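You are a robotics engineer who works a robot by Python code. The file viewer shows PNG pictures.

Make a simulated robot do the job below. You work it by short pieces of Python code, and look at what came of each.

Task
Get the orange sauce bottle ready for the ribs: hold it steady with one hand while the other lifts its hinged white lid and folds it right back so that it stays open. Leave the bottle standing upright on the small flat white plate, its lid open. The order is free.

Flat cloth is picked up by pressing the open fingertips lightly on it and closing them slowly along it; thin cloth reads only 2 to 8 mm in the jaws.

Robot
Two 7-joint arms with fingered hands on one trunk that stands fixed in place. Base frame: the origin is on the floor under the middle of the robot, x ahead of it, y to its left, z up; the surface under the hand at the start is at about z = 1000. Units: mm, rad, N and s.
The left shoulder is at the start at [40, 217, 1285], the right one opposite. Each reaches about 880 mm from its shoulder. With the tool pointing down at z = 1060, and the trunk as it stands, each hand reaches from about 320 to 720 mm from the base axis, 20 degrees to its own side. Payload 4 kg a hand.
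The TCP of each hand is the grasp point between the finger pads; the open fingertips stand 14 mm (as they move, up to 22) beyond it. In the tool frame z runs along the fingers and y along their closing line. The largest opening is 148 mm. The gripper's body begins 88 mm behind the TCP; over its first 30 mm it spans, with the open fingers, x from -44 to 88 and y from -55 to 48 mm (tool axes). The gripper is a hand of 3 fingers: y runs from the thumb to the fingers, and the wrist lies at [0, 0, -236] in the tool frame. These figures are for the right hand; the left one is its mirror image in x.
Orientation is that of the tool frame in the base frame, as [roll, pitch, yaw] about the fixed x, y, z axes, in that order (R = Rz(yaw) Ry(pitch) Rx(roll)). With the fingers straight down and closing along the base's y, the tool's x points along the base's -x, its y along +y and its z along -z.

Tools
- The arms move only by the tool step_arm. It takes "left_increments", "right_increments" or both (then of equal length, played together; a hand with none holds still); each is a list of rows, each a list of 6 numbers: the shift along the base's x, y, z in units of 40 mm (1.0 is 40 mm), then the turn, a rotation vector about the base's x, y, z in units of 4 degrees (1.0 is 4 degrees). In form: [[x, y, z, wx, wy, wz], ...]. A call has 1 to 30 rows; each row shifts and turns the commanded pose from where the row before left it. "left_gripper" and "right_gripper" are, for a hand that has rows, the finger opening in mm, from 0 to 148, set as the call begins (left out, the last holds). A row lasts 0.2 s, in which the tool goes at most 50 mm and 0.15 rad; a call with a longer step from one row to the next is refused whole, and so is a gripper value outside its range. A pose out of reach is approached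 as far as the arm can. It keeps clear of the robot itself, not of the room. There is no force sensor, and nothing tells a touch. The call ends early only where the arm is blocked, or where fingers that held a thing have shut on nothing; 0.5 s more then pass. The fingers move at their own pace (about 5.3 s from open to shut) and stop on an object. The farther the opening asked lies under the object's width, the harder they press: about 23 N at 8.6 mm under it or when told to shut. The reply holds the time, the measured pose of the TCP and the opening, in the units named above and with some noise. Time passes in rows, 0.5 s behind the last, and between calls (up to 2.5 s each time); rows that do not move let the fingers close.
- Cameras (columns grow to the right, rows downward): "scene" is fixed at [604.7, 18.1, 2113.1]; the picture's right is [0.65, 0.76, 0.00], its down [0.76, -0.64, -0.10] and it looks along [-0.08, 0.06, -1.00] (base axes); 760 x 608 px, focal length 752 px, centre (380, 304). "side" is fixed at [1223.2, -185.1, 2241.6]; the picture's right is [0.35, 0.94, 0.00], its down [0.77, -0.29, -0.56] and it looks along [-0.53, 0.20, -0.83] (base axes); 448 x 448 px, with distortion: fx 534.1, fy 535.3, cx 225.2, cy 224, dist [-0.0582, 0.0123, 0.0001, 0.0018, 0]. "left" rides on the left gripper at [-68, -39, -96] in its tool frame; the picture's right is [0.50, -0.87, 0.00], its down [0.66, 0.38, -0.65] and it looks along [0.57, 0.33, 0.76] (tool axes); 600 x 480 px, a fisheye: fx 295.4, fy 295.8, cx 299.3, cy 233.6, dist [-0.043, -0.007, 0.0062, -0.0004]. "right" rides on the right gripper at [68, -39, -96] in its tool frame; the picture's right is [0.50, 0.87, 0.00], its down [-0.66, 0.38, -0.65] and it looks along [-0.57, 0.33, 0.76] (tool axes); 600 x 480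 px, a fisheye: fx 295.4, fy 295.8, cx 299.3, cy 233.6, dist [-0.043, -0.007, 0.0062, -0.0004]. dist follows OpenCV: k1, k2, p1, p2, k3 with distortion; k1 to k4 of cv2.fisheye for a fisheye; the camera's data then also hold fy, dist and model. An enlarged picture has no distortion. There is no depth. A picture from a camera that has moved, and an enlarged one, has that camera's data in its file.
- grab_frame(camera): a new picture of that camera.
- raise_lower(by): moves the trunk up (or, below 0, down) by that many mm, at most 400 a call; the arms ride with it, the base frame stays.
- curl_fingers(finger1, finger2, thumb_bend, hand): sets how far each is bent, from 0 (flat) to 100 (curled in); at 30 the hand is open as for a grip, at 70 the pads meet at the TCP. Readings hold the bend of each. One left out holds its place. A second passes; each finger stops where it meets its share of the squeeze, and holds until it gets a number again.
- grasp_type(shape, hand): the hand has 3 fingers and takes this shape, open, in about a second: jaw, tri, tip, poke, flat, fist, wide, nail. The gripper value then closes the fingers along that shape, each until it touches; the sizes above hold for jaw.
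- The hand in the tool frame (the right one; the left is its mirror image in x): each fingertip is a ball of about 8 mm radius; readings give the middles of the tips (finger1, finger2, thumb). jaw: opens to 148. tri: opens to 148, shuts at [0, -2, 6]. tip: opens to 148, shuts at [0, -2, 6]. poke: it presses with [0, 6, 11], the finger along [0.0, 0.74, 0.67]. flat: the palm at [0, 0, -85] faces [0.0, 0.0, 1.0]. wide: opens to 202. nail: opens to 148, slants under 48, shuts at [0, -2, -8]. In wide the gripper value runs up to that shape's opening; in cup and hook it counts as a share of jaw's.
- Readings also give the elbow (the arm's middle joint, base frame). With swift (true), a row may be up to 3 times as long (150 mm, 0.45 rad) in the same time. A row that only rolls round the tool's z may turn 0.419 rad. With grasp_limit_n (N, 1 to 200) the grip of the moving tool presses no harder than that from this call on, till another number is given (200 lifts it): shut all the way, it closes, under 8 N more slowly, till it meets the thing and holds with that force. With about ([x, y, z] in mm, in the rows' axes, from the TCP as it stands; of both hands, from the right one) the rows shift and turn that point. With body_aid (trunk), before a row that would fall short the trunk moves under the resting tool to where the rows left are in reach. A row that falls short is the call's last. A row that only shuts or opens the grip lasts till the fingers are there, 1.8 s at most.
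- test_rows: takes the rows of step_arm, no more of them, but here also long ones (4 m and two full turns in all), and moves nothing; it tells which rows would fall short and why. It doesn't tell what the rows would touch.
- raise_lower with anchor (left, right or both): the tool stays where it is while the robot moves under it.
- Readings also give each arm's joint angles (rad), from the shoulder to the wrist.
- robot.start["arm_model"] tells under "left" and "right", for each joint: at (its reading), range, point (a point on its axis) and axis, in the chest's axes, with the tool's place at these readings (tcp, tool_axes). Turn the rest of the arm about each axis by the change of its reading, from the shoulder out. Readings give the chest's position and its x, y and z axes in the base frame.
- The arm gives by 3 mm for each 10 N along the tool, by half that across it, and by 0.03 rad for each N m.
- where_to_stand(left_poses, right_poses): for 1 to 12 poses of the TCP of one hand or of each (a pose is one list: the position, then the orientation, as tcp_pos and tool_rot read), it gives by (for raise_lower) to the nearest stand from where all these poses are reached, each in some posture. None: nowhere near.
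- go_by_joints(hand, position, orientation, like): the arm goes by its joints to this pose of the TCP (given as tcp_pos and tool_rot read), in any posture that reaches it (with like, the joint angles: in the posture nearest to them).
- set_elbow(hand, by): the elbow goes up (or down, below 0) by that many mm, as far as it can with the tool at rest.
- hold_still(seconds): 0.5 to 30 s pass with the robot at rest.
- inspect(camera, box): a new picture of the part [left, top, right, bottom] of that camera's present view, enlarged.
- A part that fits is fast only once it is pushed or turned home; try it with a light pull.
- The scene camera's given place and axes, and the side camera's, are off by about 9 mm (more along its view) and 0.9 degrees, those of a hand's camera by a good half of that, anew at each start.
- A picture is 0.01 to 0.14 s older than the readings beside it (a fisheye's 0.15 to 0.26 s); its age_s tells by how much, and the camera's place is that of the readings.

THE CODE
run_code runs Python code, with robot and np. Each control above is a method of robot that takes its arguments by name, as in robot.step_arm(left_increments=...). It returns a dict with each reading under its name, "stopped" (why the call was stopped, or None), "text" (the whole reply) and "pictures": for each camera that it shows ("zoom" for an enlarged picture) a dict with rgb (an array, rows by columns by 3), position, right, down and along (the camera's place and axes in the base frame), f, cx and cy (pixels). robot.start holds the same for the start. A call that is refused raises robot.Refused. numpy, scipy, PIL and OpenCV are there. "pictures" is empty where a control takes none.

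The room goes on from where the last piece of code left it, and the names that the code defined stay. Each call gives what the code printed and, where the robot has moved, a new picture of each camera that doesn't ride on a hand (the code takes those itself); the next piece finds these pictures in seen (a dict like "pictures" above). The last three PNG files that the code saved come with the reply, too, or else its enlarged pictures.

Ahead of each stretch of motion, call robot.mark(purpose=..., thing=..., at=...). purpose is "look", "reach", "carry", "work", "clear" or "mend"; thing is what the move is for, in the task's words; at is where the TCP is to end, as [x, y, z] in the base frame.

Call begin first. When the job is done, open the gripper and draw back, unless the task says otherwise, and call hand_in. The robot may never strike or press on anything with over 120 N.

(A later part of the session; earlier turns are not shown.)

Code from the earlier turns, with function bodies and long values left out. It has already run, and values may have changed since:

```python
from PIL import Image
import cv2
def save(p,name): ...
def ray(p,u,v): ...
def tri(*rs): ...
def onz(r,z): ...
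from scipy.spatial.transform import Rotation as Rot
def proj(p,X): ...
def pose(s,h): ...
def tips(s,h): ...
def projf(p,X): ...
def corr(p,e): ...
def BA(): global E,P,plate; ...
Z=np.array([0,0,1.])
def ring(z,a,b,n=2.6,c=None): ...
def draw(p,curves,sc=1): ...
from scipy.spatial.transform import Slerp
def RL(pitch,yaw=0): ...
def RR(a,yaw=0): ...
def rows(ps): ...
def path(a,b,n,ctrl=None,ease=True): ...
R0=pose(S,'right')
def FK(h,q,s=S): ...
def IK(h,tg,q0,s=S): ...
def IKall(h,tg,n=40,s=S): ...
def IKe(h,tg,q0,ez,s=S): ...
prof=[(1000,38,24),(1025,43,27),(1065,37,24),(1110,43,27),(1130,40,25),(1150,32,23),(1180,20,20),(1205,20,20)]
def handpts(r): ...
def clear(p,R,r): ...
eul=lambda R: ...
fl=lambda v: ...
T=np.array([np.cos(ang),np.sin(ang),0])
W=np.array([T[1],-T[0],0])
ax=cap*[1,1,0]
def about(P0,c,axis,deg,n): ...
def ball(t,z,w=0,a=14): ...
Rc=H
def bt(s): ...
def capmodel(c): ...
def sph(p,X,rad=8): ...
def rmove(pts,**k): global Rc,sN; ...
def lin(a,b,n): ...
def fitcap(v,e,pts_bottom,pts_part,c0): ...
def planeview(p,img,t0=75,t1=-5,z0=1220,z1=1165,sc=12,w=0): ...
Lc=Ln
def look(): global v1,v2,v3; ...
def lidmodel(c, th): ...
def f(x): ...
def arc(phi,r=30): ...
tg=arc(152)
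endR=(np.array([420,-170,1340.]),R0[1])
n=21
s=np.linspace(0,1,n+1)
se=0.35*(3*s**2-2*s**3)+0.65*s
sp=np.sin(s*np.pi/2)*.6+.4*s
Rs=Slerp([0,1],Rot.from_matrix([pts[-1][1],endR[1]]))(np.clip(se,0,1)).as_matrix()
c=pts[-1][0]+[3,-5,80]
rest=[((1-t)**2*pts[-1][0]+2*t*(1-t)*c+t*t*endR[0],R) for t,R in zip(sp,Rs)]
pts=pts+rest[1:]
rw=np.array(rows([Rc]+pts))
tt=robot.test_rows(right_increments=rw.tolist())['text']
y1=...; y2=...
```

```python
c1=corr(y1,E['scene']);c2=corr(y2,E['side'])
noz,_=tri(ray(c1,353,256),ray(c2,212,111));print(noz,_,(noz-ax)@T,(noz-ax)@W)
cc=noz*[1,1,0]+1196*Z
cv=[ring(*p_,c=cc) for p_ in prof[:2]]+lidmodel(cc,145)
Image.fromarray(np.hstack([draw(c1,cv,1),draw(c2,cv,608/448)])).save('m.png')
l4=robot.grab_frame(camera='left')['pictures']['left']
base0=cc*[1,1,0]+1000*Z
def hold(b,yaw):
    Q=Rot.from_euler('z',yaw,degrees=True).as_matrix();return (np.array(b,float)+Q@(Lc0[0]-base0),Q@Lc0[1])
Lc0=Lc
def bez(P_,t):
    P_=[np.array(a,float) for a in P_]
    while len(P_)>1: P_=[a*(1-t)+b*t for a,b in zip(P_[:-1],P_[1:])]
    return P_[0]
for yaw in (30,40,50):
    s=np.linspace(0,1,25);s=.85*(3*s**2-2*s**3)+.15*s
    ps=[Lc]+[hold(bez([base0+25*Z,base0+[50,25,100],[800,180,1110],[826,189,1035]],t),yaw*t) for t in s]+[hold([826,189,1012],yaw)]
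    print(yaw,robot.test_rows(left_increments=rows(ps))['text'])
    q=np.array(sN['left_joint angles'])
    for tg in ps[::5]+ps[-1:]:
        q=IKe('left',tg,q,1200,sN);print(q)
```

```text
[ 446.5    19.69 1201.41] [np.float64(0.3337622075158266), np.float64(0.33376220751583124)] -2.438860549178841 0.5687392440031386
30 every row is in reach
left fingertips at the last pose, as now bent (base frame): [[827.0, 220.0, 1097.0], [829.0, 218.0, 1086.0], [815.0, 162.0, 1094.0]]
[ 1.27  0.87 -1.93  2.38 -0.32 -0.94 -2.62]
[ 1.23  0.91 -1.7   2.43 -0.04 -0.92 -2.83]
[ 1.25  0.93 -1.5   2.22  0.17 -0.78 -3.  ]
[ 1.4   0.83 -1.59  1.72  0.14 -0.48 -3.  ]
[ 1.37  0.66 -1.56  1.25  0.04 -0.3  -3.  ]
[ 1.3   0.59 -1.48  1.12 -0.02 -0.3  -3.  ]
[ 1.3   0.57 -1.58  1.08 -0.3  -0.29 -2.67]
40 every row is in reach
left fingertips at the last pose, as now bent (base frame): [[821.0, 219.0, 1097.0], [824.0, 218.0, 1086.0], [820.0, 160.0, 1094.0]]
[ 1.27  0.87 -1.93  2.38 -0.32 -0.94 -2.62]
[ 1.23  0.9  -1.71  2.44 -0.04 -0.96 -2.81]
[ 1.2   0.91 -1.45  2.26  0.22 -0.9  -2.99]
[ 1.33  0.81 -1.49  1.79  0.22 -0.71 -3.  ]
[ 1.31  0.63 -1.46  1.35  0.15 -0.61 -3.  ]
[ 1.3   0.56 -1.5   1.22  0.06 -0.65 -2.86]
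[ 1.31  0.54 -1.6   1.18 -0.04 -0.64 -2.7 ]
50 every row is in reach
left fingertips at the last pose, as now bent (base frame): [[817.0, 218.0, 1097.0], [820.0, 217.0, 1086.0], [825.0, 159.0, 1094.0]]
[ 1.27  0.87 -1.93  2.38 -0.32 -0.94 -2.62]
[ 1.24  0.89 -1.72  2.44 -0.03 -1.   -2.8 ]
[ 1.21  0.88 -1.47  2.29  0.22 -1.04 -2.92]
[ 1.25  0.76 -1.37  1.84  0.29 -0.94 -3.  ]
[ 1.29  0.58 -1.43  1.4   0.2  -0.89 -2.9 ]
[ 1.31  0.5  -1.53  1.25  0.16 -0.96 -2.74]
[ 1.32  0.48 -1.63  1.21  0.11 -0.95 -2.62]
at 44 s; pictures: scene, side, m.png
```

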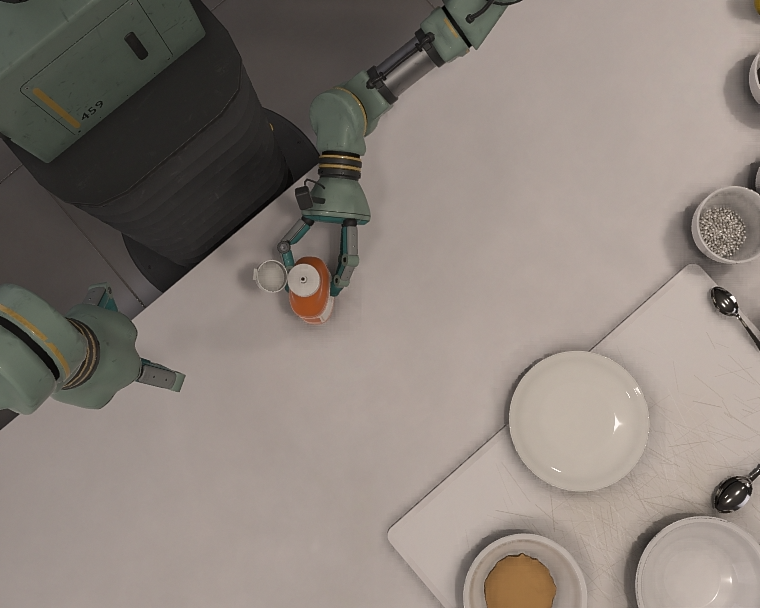

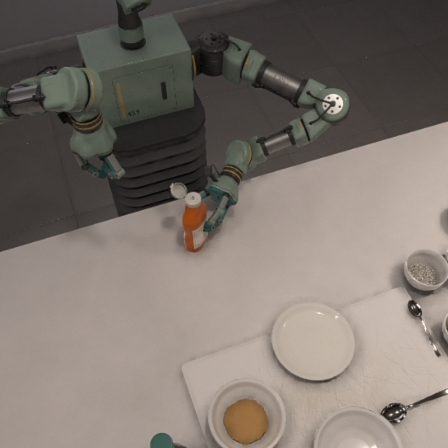

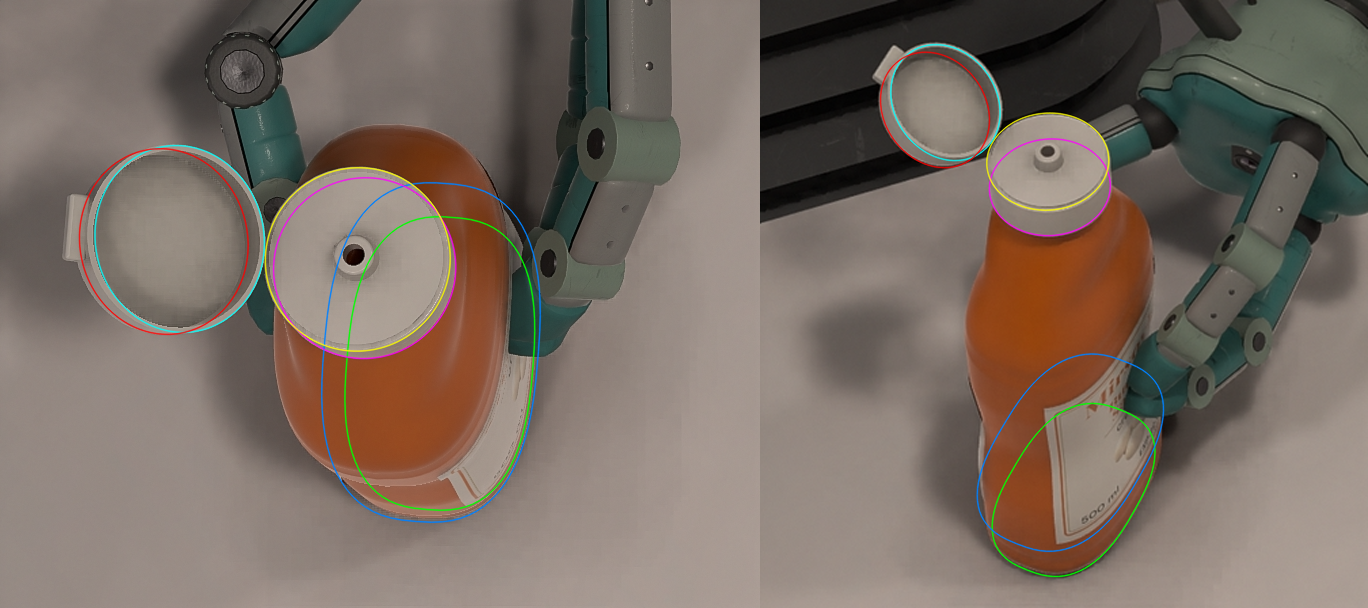

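```python
def lmove(pts,**k):
    global Lc,sN
    sN=robot.step_arm(left_increments=rows([Lc]+pts),**k);Lc=pts[-1]
    print(sN['stopped'],'cmd',Lc[0],'L',sN['left_tcp_pos'],np.degrees(Rot.from_matrix(pose(sN,'left')[1]@Lc[1].T).as_rotvec()),sN['left_opening'],sN['left_fingertips'],sN['left_joint angles'],sN['left_elbow'])
YAW=45
robot.mark(purpose='carry',thing='orange sauce bottle',at=fl(hold([826,189,1016],YAW)[0]))
l4z=robot.inspect(camera='left',box=[120,0,480,360])['pictures']['zoom']
lmove([hold(base0+d,y) for d,y in [([0,0,2],0),([0,0,6],0),([.5,.2,12],0),([2,1,19],.3),([4,2,25],.7),([6,3,29],1)]])
l5z=robot.inspect(camera='left',box=[120,0,480,360])['pictures']['zoom']
Image.fromarray(np.hstack([l4z['rgb'],l5z['rgb']])).save('m.png')
```

```text
None cmd [ 462.18   46.48 1106.21] L [463.7, 45.7, 1106.0] [-0.06  0.22 -0.22] 49.2 [[-8.2, 4.3, 0.3], [2.4, 4.8, 4.6], [0.0, -53.0, 6.0]] [1.513, 0.833, -2.119, 2.442, -0.26, -1.052, -2.461] [304.2, 468.9, 1253.6]
at 46 s; pictures: scene, side, m.png
```

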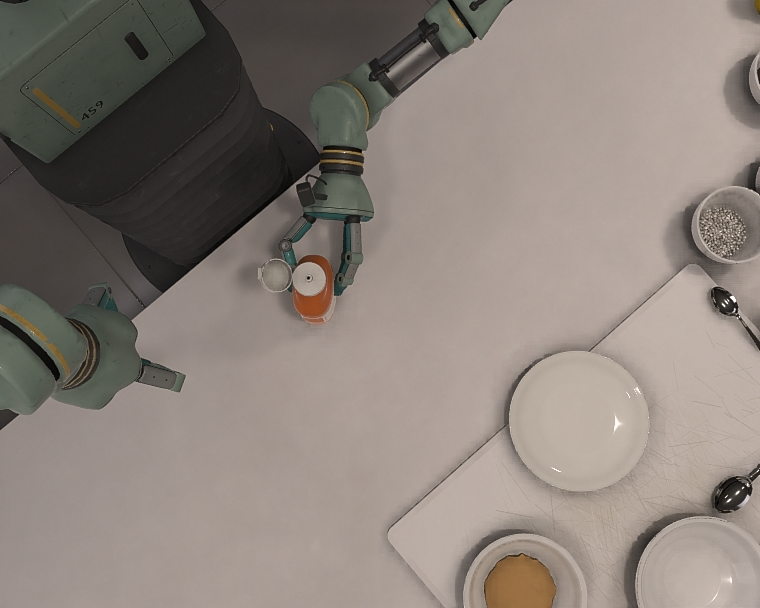

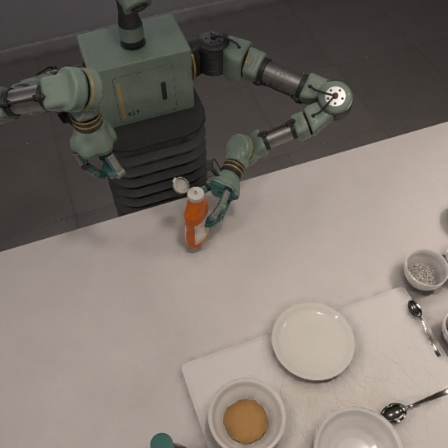

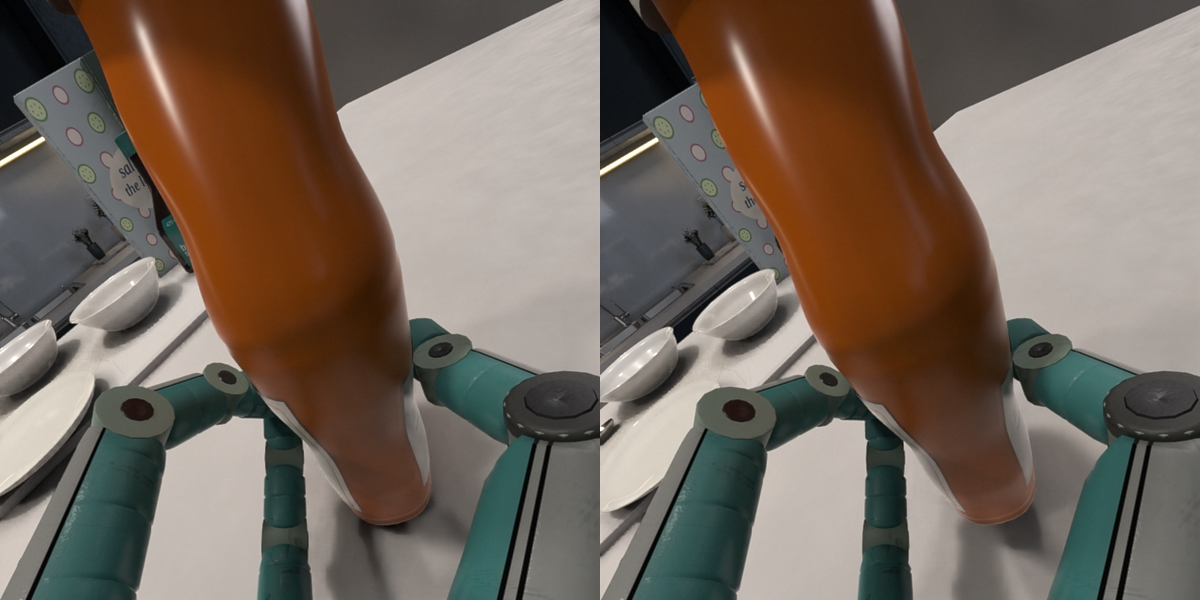

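```python
s=np.linspace(0,1,21);s=.9*(3*s**2-2*s**3)+.1*s
b0=base0+[6,3,29]
cp=[b0,b0+[60,28,65],[790,175,1110],[826,189,1036]]
print([tuple(bez(cp,t).round()) for t in s[10:]])
pts=[hold(bez(cp,t),1+(YAW-1)*t) for t in s[1:]]
tt=robot.test_rows(left_increments=rows([Lc]+pts))['text'];print(tt)
if tt.startswith('every'):
    lmove(pts)
    l6z=robot.inspect(camera='left',box=[120,0,480,360])['pictures']['zoom']
    Image.fromarray(np.hstack([l4z['rgb'],l6z['rgb']])).save('m.png')
    def look2():
        global u1,u2,u3
        u1=robot.inspect(camera='scene',box=[495,335,715,515])['pictures']['zoom']
        u2=robot.inspect(camera='side',box=[255,265,375,385])['pictures']['zoom']
        u3=robot.inspect(camera='right',box=[310,290,420,410])['pictures']['zoom']
        save(u1,'z1.png');Image.fromarray(np.hstack([cv2.resize(u2['rgb'],(896,896),interpolation=cv2.INTER_CUBIC),cv2.resize(u3['rgb'],(896,896))])).save('z2.png')
    look2()
```

```text
[(np.float64(648.0), np.float64(111.0), np.float64(1085.0)), (np.float64(683.0), np.float64(127.0), np.float64(1085.0)), (np.float64(716.0), np.float64(141.0), np.float64(1083.0)), (np.float64(746.0), np.float64(154.0), np.float64(1079.0)), (np.float64(770.0), np.float64(165.0), np.float64(1073.0)), (np.float64(790.0), np.float64(174.0), np.float64(1066.0)), (np.float64(805.0), np.float64(180.0), np.float64(1058.0)), (np.float64(815.0), np.float64(185.0), np.float64(1050.0)), (np.float64(821.0), np.float64(187.0), np.float64(1043.0)), (np.float64(825.0), np.float64(188.0), np.float64(1039.0)), (np.float64(826.0), np.float64(189.0), np.float64(1036.0))]
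every row is in reach
left fingertips at the last pose, as now bent (base frame): [[819.0, 219.0, 1120.0], [822.0, 217.0, 1110.0], [822.0, 160.0, 1118.0]]
None cmd [ 816.43  212.83 1113.21] L [817.1, 213.8, 1112.9] [-0.21  0.25  0.07] 49.1 [[-7.7, 6.6, 0.2], [2.4, 4.8, 4.6], [-0.1, -52.4, 5.4]] [1.566, 0.504, -2.012, 1.288, 0.14, -0.871, -2.358] [374.6, 368.9, 1269.4]
at 51 s; pictures: scene, side, m.png, z1.png, z2.png
```

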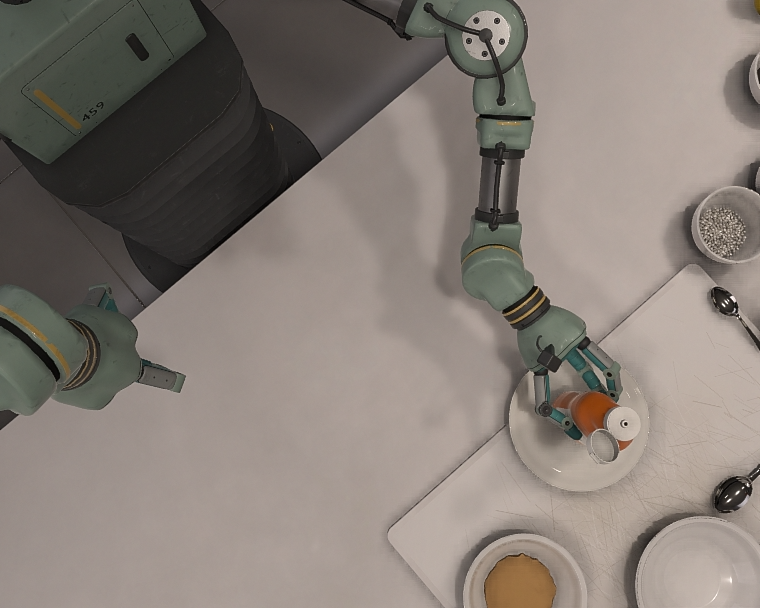

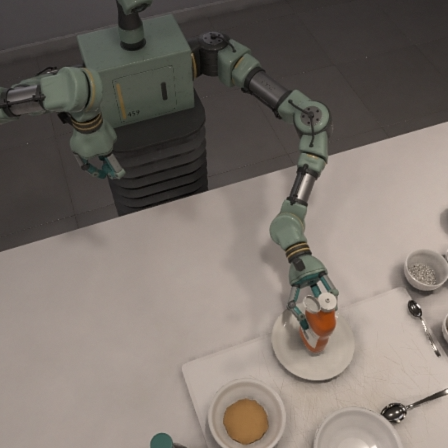

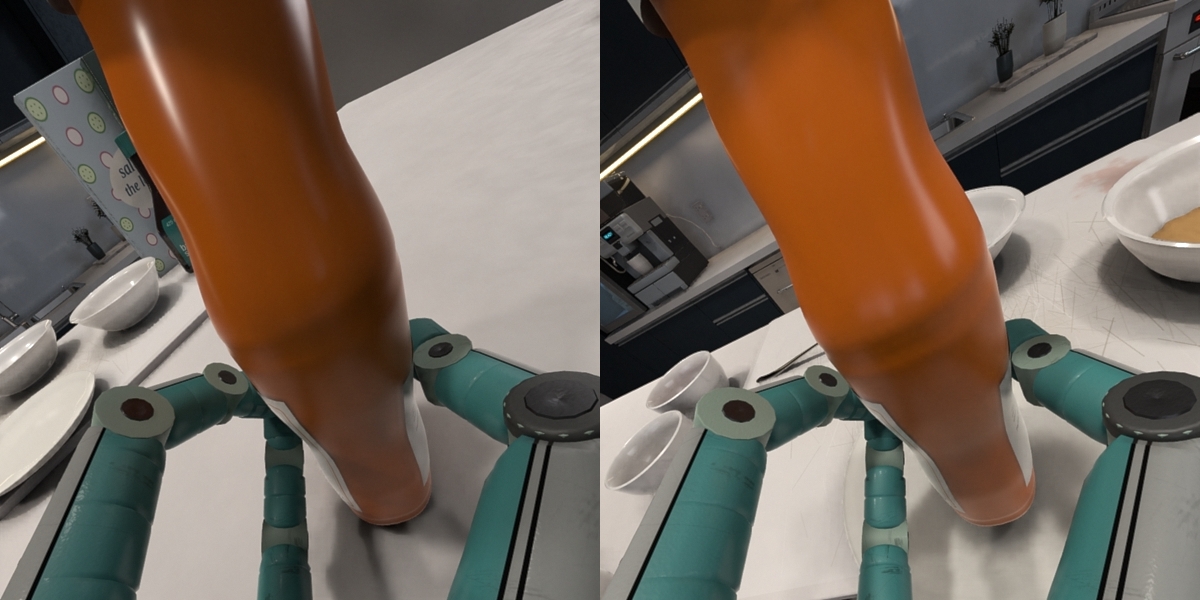

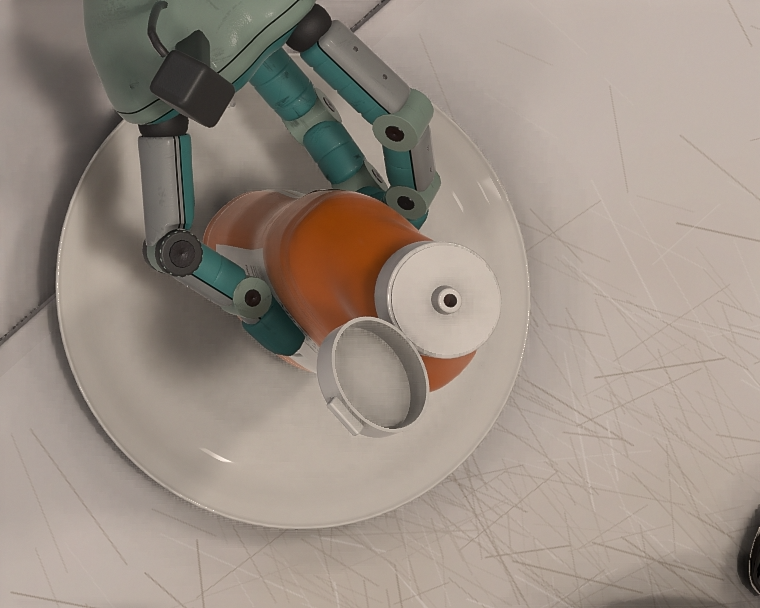

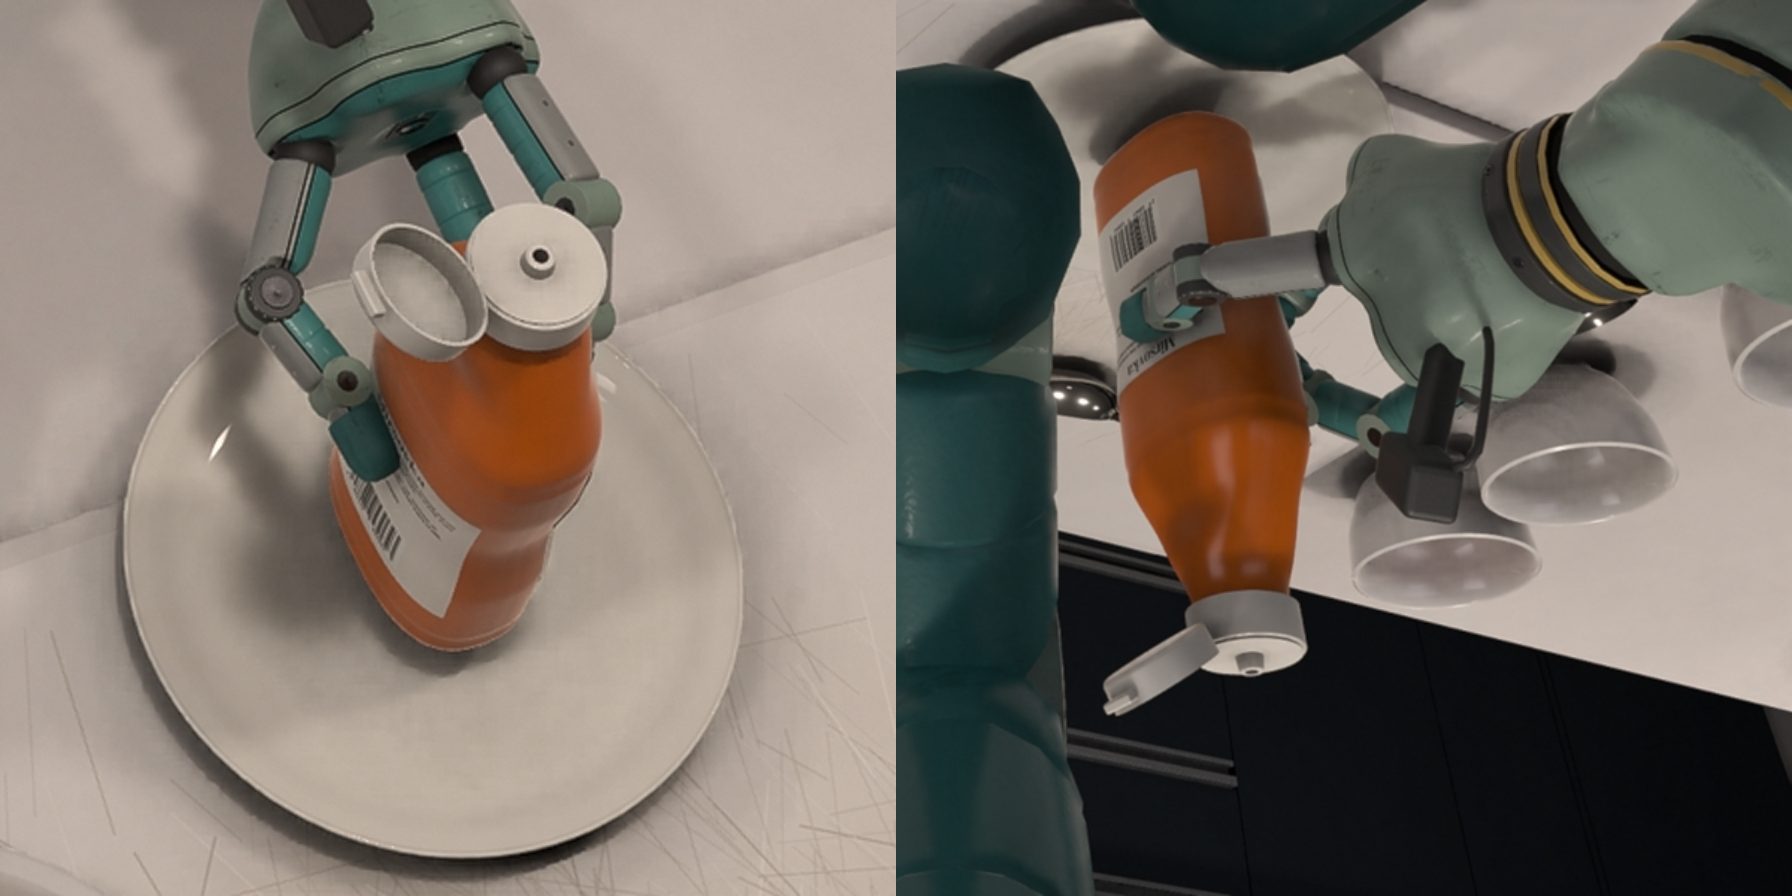

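```python
d1,d2,d3=corr(u1,E['scene']),corr(u2,E['side']),corr(u3,E['right'])
k=600/896
noz1,e=tri(ray(d1,450,300),ray(d2,540/2,256/2),ray(d3,(1251-896)*k,672*k));print(noz1,e,tri(ray(d1,450,300),ray(d2,540/2,256/2)))
Q=Rot.from_euler('z',YAW,degrees=True).as_matrix()
def bmodel(b,n):
    a=(n-b)/np.linalg.norm(n-b);Rt=Rot.from_rotvec(np.cross(Z,a)).as_matrix()@Q
    return [(c-base0)@Rt.T+b for c in [ring(*p_,c=cc) for p_ in prof[:2]]+[ring(*prof[3],c=cc)]+lidmodel(cc,145)]]
M=bmodel(np.array([824,188,1034.]),noz1)
Image.fromarray(np.hstack([draw(d2,M,2),draw(d3,M,896/600)])).save('m.png')
Image.fromarray(draw(d1,M,1.4)).save('z1.png')
```

```text
Traceback (most recent call last):
  File "code37", line 8
    return [(c-base0)@Rt.T+b for c in [ring(*p_,c=cc) for p_ in prof[:2]]+[ring(*prof[3],c=cc)]+lidmodel(cc,145)]]
                                                                                                                 ^
SyntaxError: unmatched ']'
at 51 s; pictures: none, as the robot has not moved
```

```python
d1,d2,d3=corr(u1,E['scene']),corr(u2,E['side']),corr(u3,E['right'])
k=600/896
noz1,e=tri(ray(d1,450,300),ray(d2,540/2,256/2),ray(d3,(1251-896)*k,672*k));print(noz1,e,tri(ray(d1,450,300),ray(d2,540/2,256/2)))
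Q=Rot.from_euler('z',YAW,degrees=True).as_matrix()
def bmodel(b,n):
    a=(n-b)/np.linalg.norm(n-b);Rt=Rot.from_rotvec(np.cross(Z,a)).as_matrix()@Q
    cs=[ring(*p_,c=cc) for p_ in prof[:2]]+[ring(*prof[3],c=cc)]+lidmodel(cc,145)
    return [(c-base0)@Rt.T+b for c in cs]
M=bmodel(np.array([824,188,1034.]),noz1)
Image.fromarray(np.hstack([draw(d2,M,2),draw(d3,M,896/600)])).save('m.png')
Image.fromarray(draw(d1,M,1.4)).save('z1.png')
```

```text
[ 824.21  193.34 1234.04] [np.float64(0.7480748421132681), np.float64(0.5947902735077072), np.float64(0.25844249623484433)] (array([ 824.17,  193.35, 1234.42]), [np.float64(0.6547266589303694), np.float64(0.6547266589303923)])
at 51 s; pictures: m.png, z1.png
```

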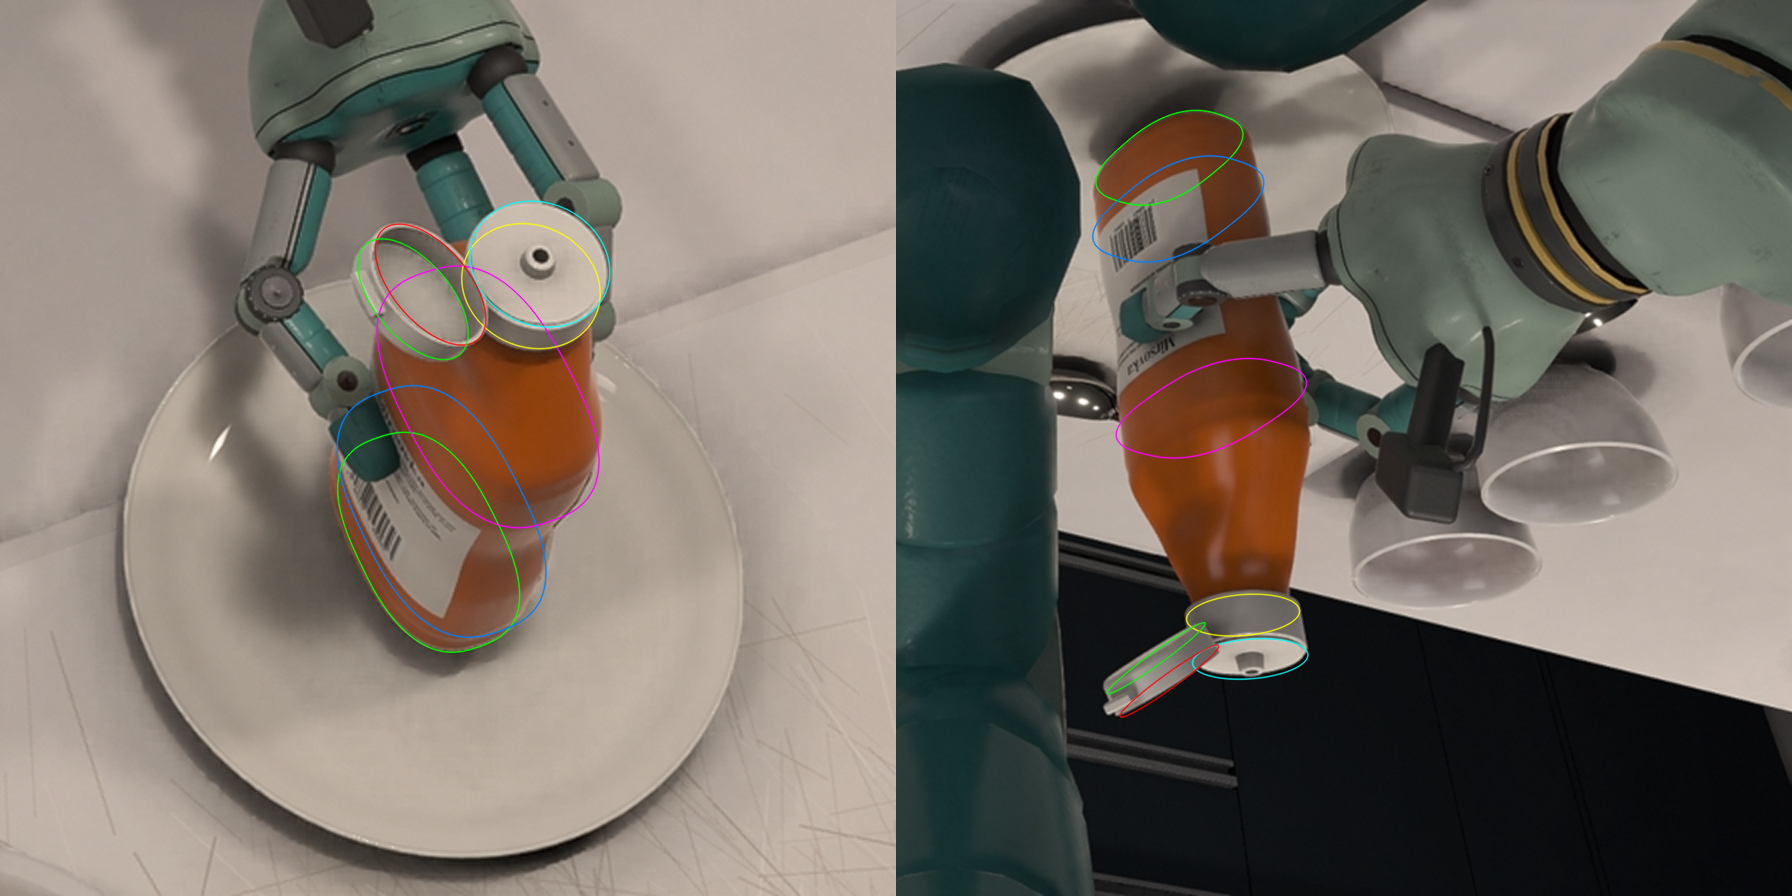

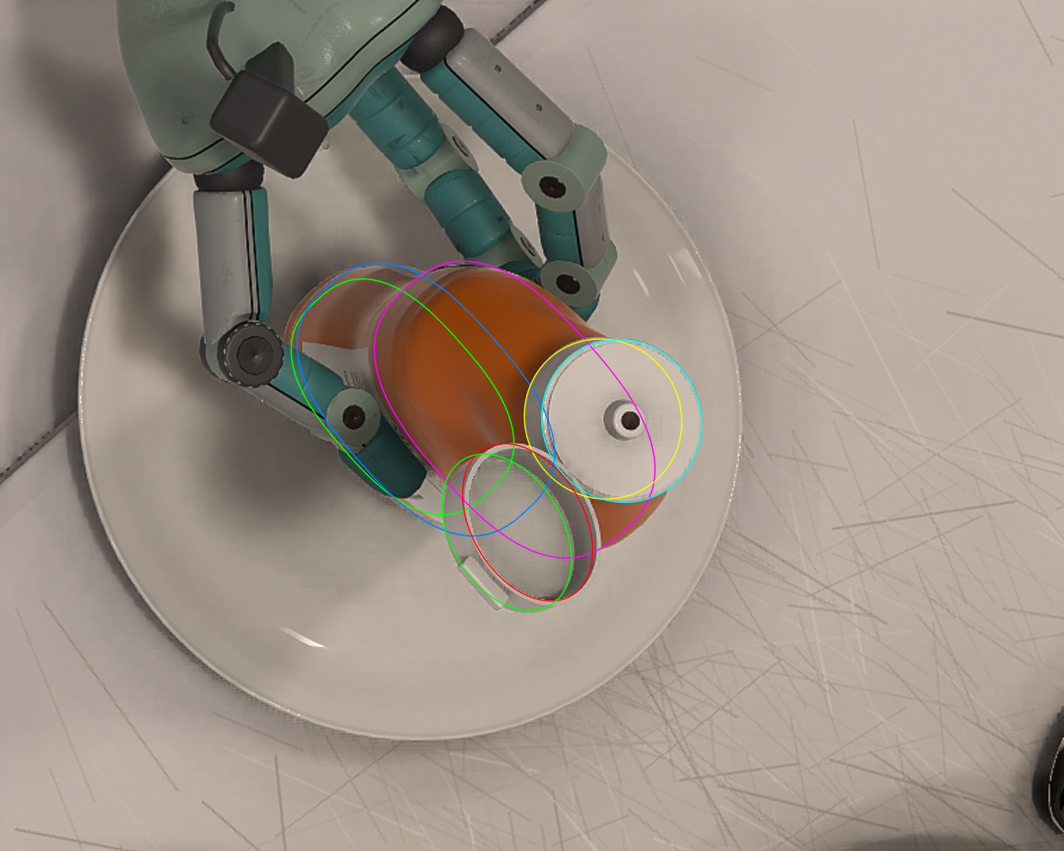

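```python
bb=np.array([823,187.3,1033.])
ps=about(Lc,bb,np.array([1,-.15,0]),1.6,7)
dz=[0,2.5,6.5,10.5,13.5,15.7,17.2,18]
pts=[(p+np.array([3,1,0])*d/18-d*Z,R) for (p,R),d in zip(ps,dz)][1:]
lmove(pts)
l7z=robot.inspect(camera='left',box=[120,0,480,360])['pictures']['zoom']
Image.fromarray(np.hstack([l4z['rgb'],l6z['rgb'],l7z['rgb']])).save('m.png')
look2()
```

```text
None cmd [ 819.09  211.59 1095.86] L [819.9, 211.3, 1096.1] [-0.49  0.29  0.14] 49.0 [[-7.7, 6.6, 0.2], [2.4, 4.8, 4.6], [-0.1, -52.4, 5.4]] [1.531, 0.483, -2.014, 1.243, 0.096, -0.862, -2.346] [372.8, 361.9, 1259.6]
at 53 s; pictures: scene, side, m.png, z1.png, z2.png
```

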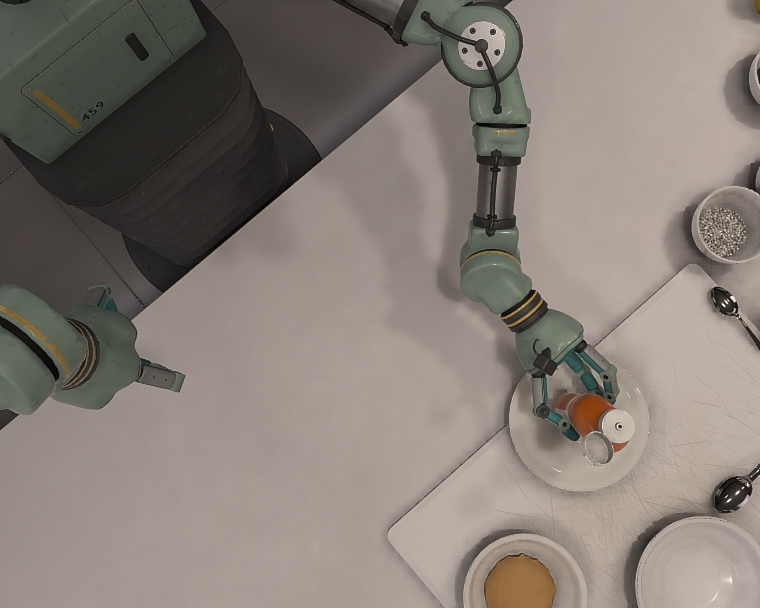

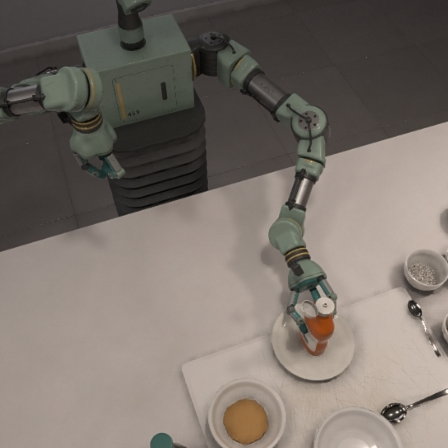

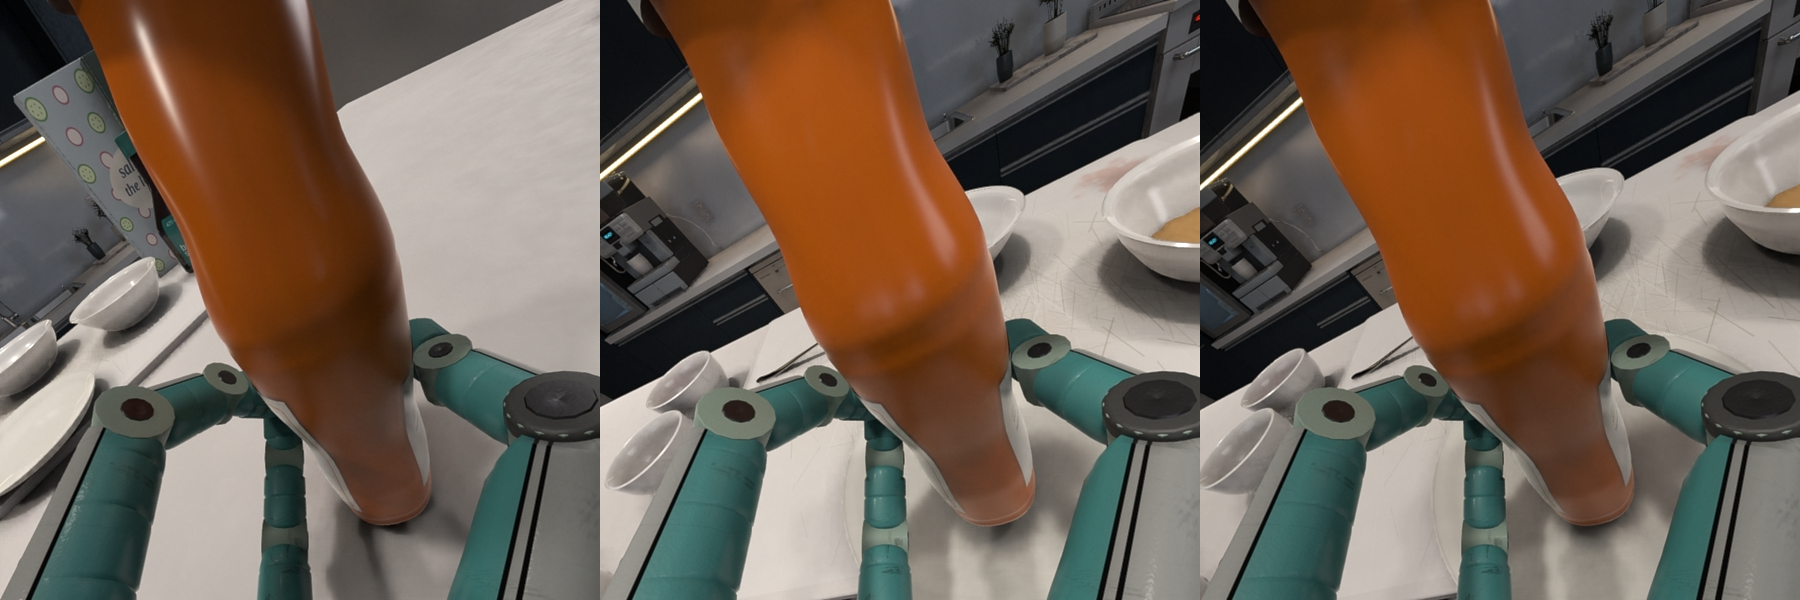

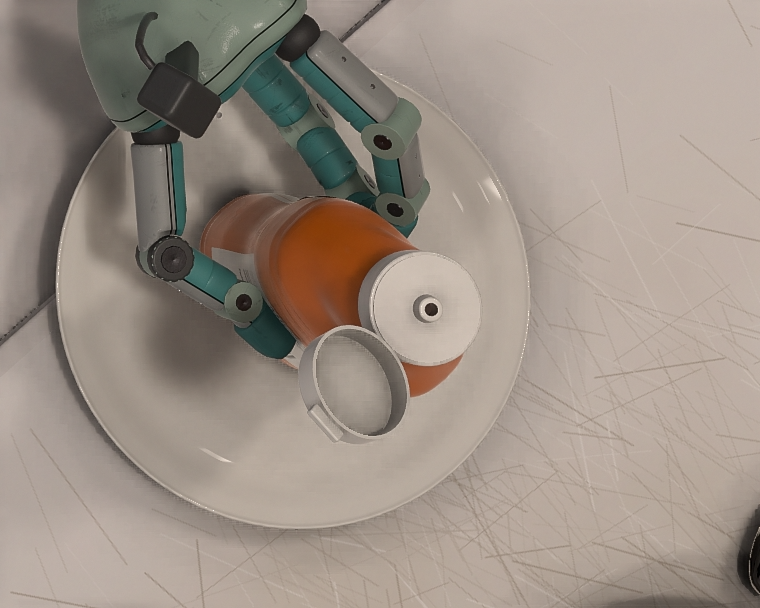

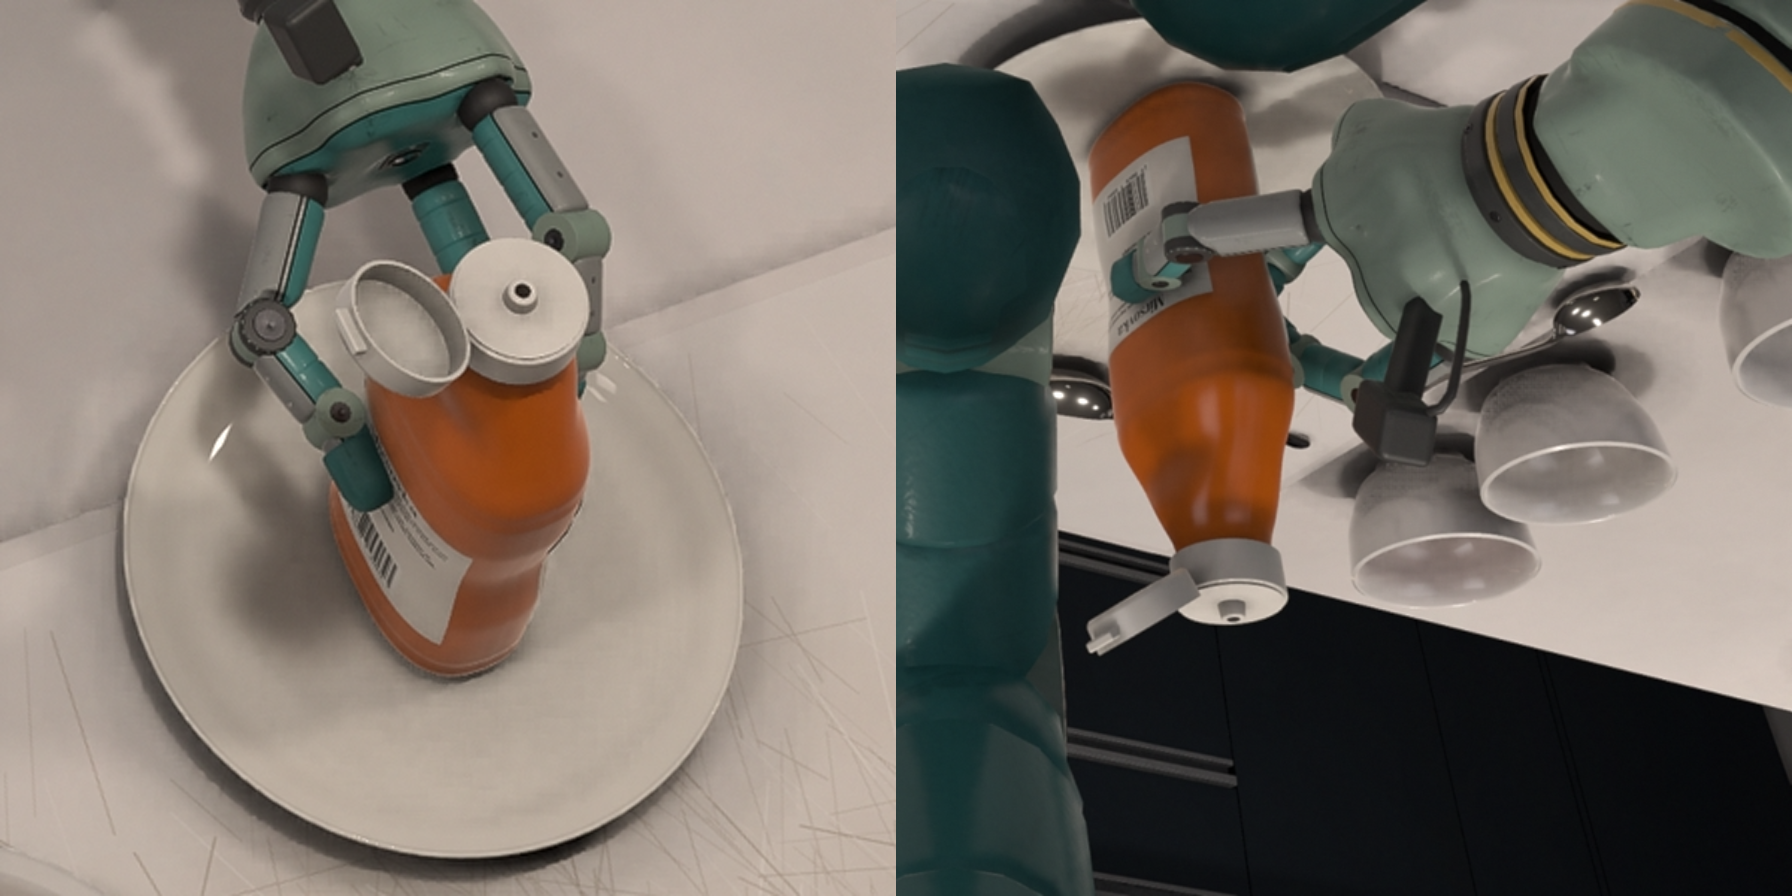

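```python
print(tri(ray(d1,431,310),ray(d2,523/2,291/2),ray(d3,(1233-896)*k,619*k)))
u3o=u3;u2o=u2
lmove([(Lc[0]-d*Z,Lc[1]) for d in (1,2.2,3)])
l8z=robot.inspect(camera='left',box=[120,0,480,360])['pictures']['zoom']
Image.fromarray(np.hstack([l4z['rgb'],l7z['rgb'],l8z['rgb']])).save('m.png')
look2()
def shift(a,b,box):
    x0,y0,x1,y1=box;g=lambda p:cv2.cvtColor(p['rgb'],cv2.COLOR_RGB2GRAY)[y0:y1,x0:x1].astype(np.float32)
    return cv2.phaseCorrelate(g(a),g(b),cv2.createHanningWindow((x1-x0,y1-y0),cv2.CV_32F))
print('lid',shift(u3o,u3,(120,385,270,450)),'hand',shift(u3o,u3,(330,70,480,180)),'px/mm',u3['f']/600)
```

```text
(array([ 826.12,  189.8 , 1217.59]), [np.float64(0.6690391458916376), np.float64(0.5335694538377269), np.float64(0.29855330166829613)])
None cmd [ 819.09  211.59 1092.86] L [819.6, 212.2, 1095.9] [-0.58  0.11  0.1 ] 49.5 [[-7.7, 6.6, 0.2], [2.1, 5.3, 3.6], [-0.1, -52.4, 5.4]] [1.525, 0.483, -2.011, 1.237, 0.089, -0.86, -2.34] [373.1, 359.5, 1256.3]
lid ((-0.9771225352066892, -0.931937778105663), 0.9493145672480265) hand ((-0.7342905244208424, -1.680999180430561), 0.9218440433078342) px/mm 1.7808333333333333
at 54 s; pictures: scene, side, m.png, z1.png, z2.png
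```

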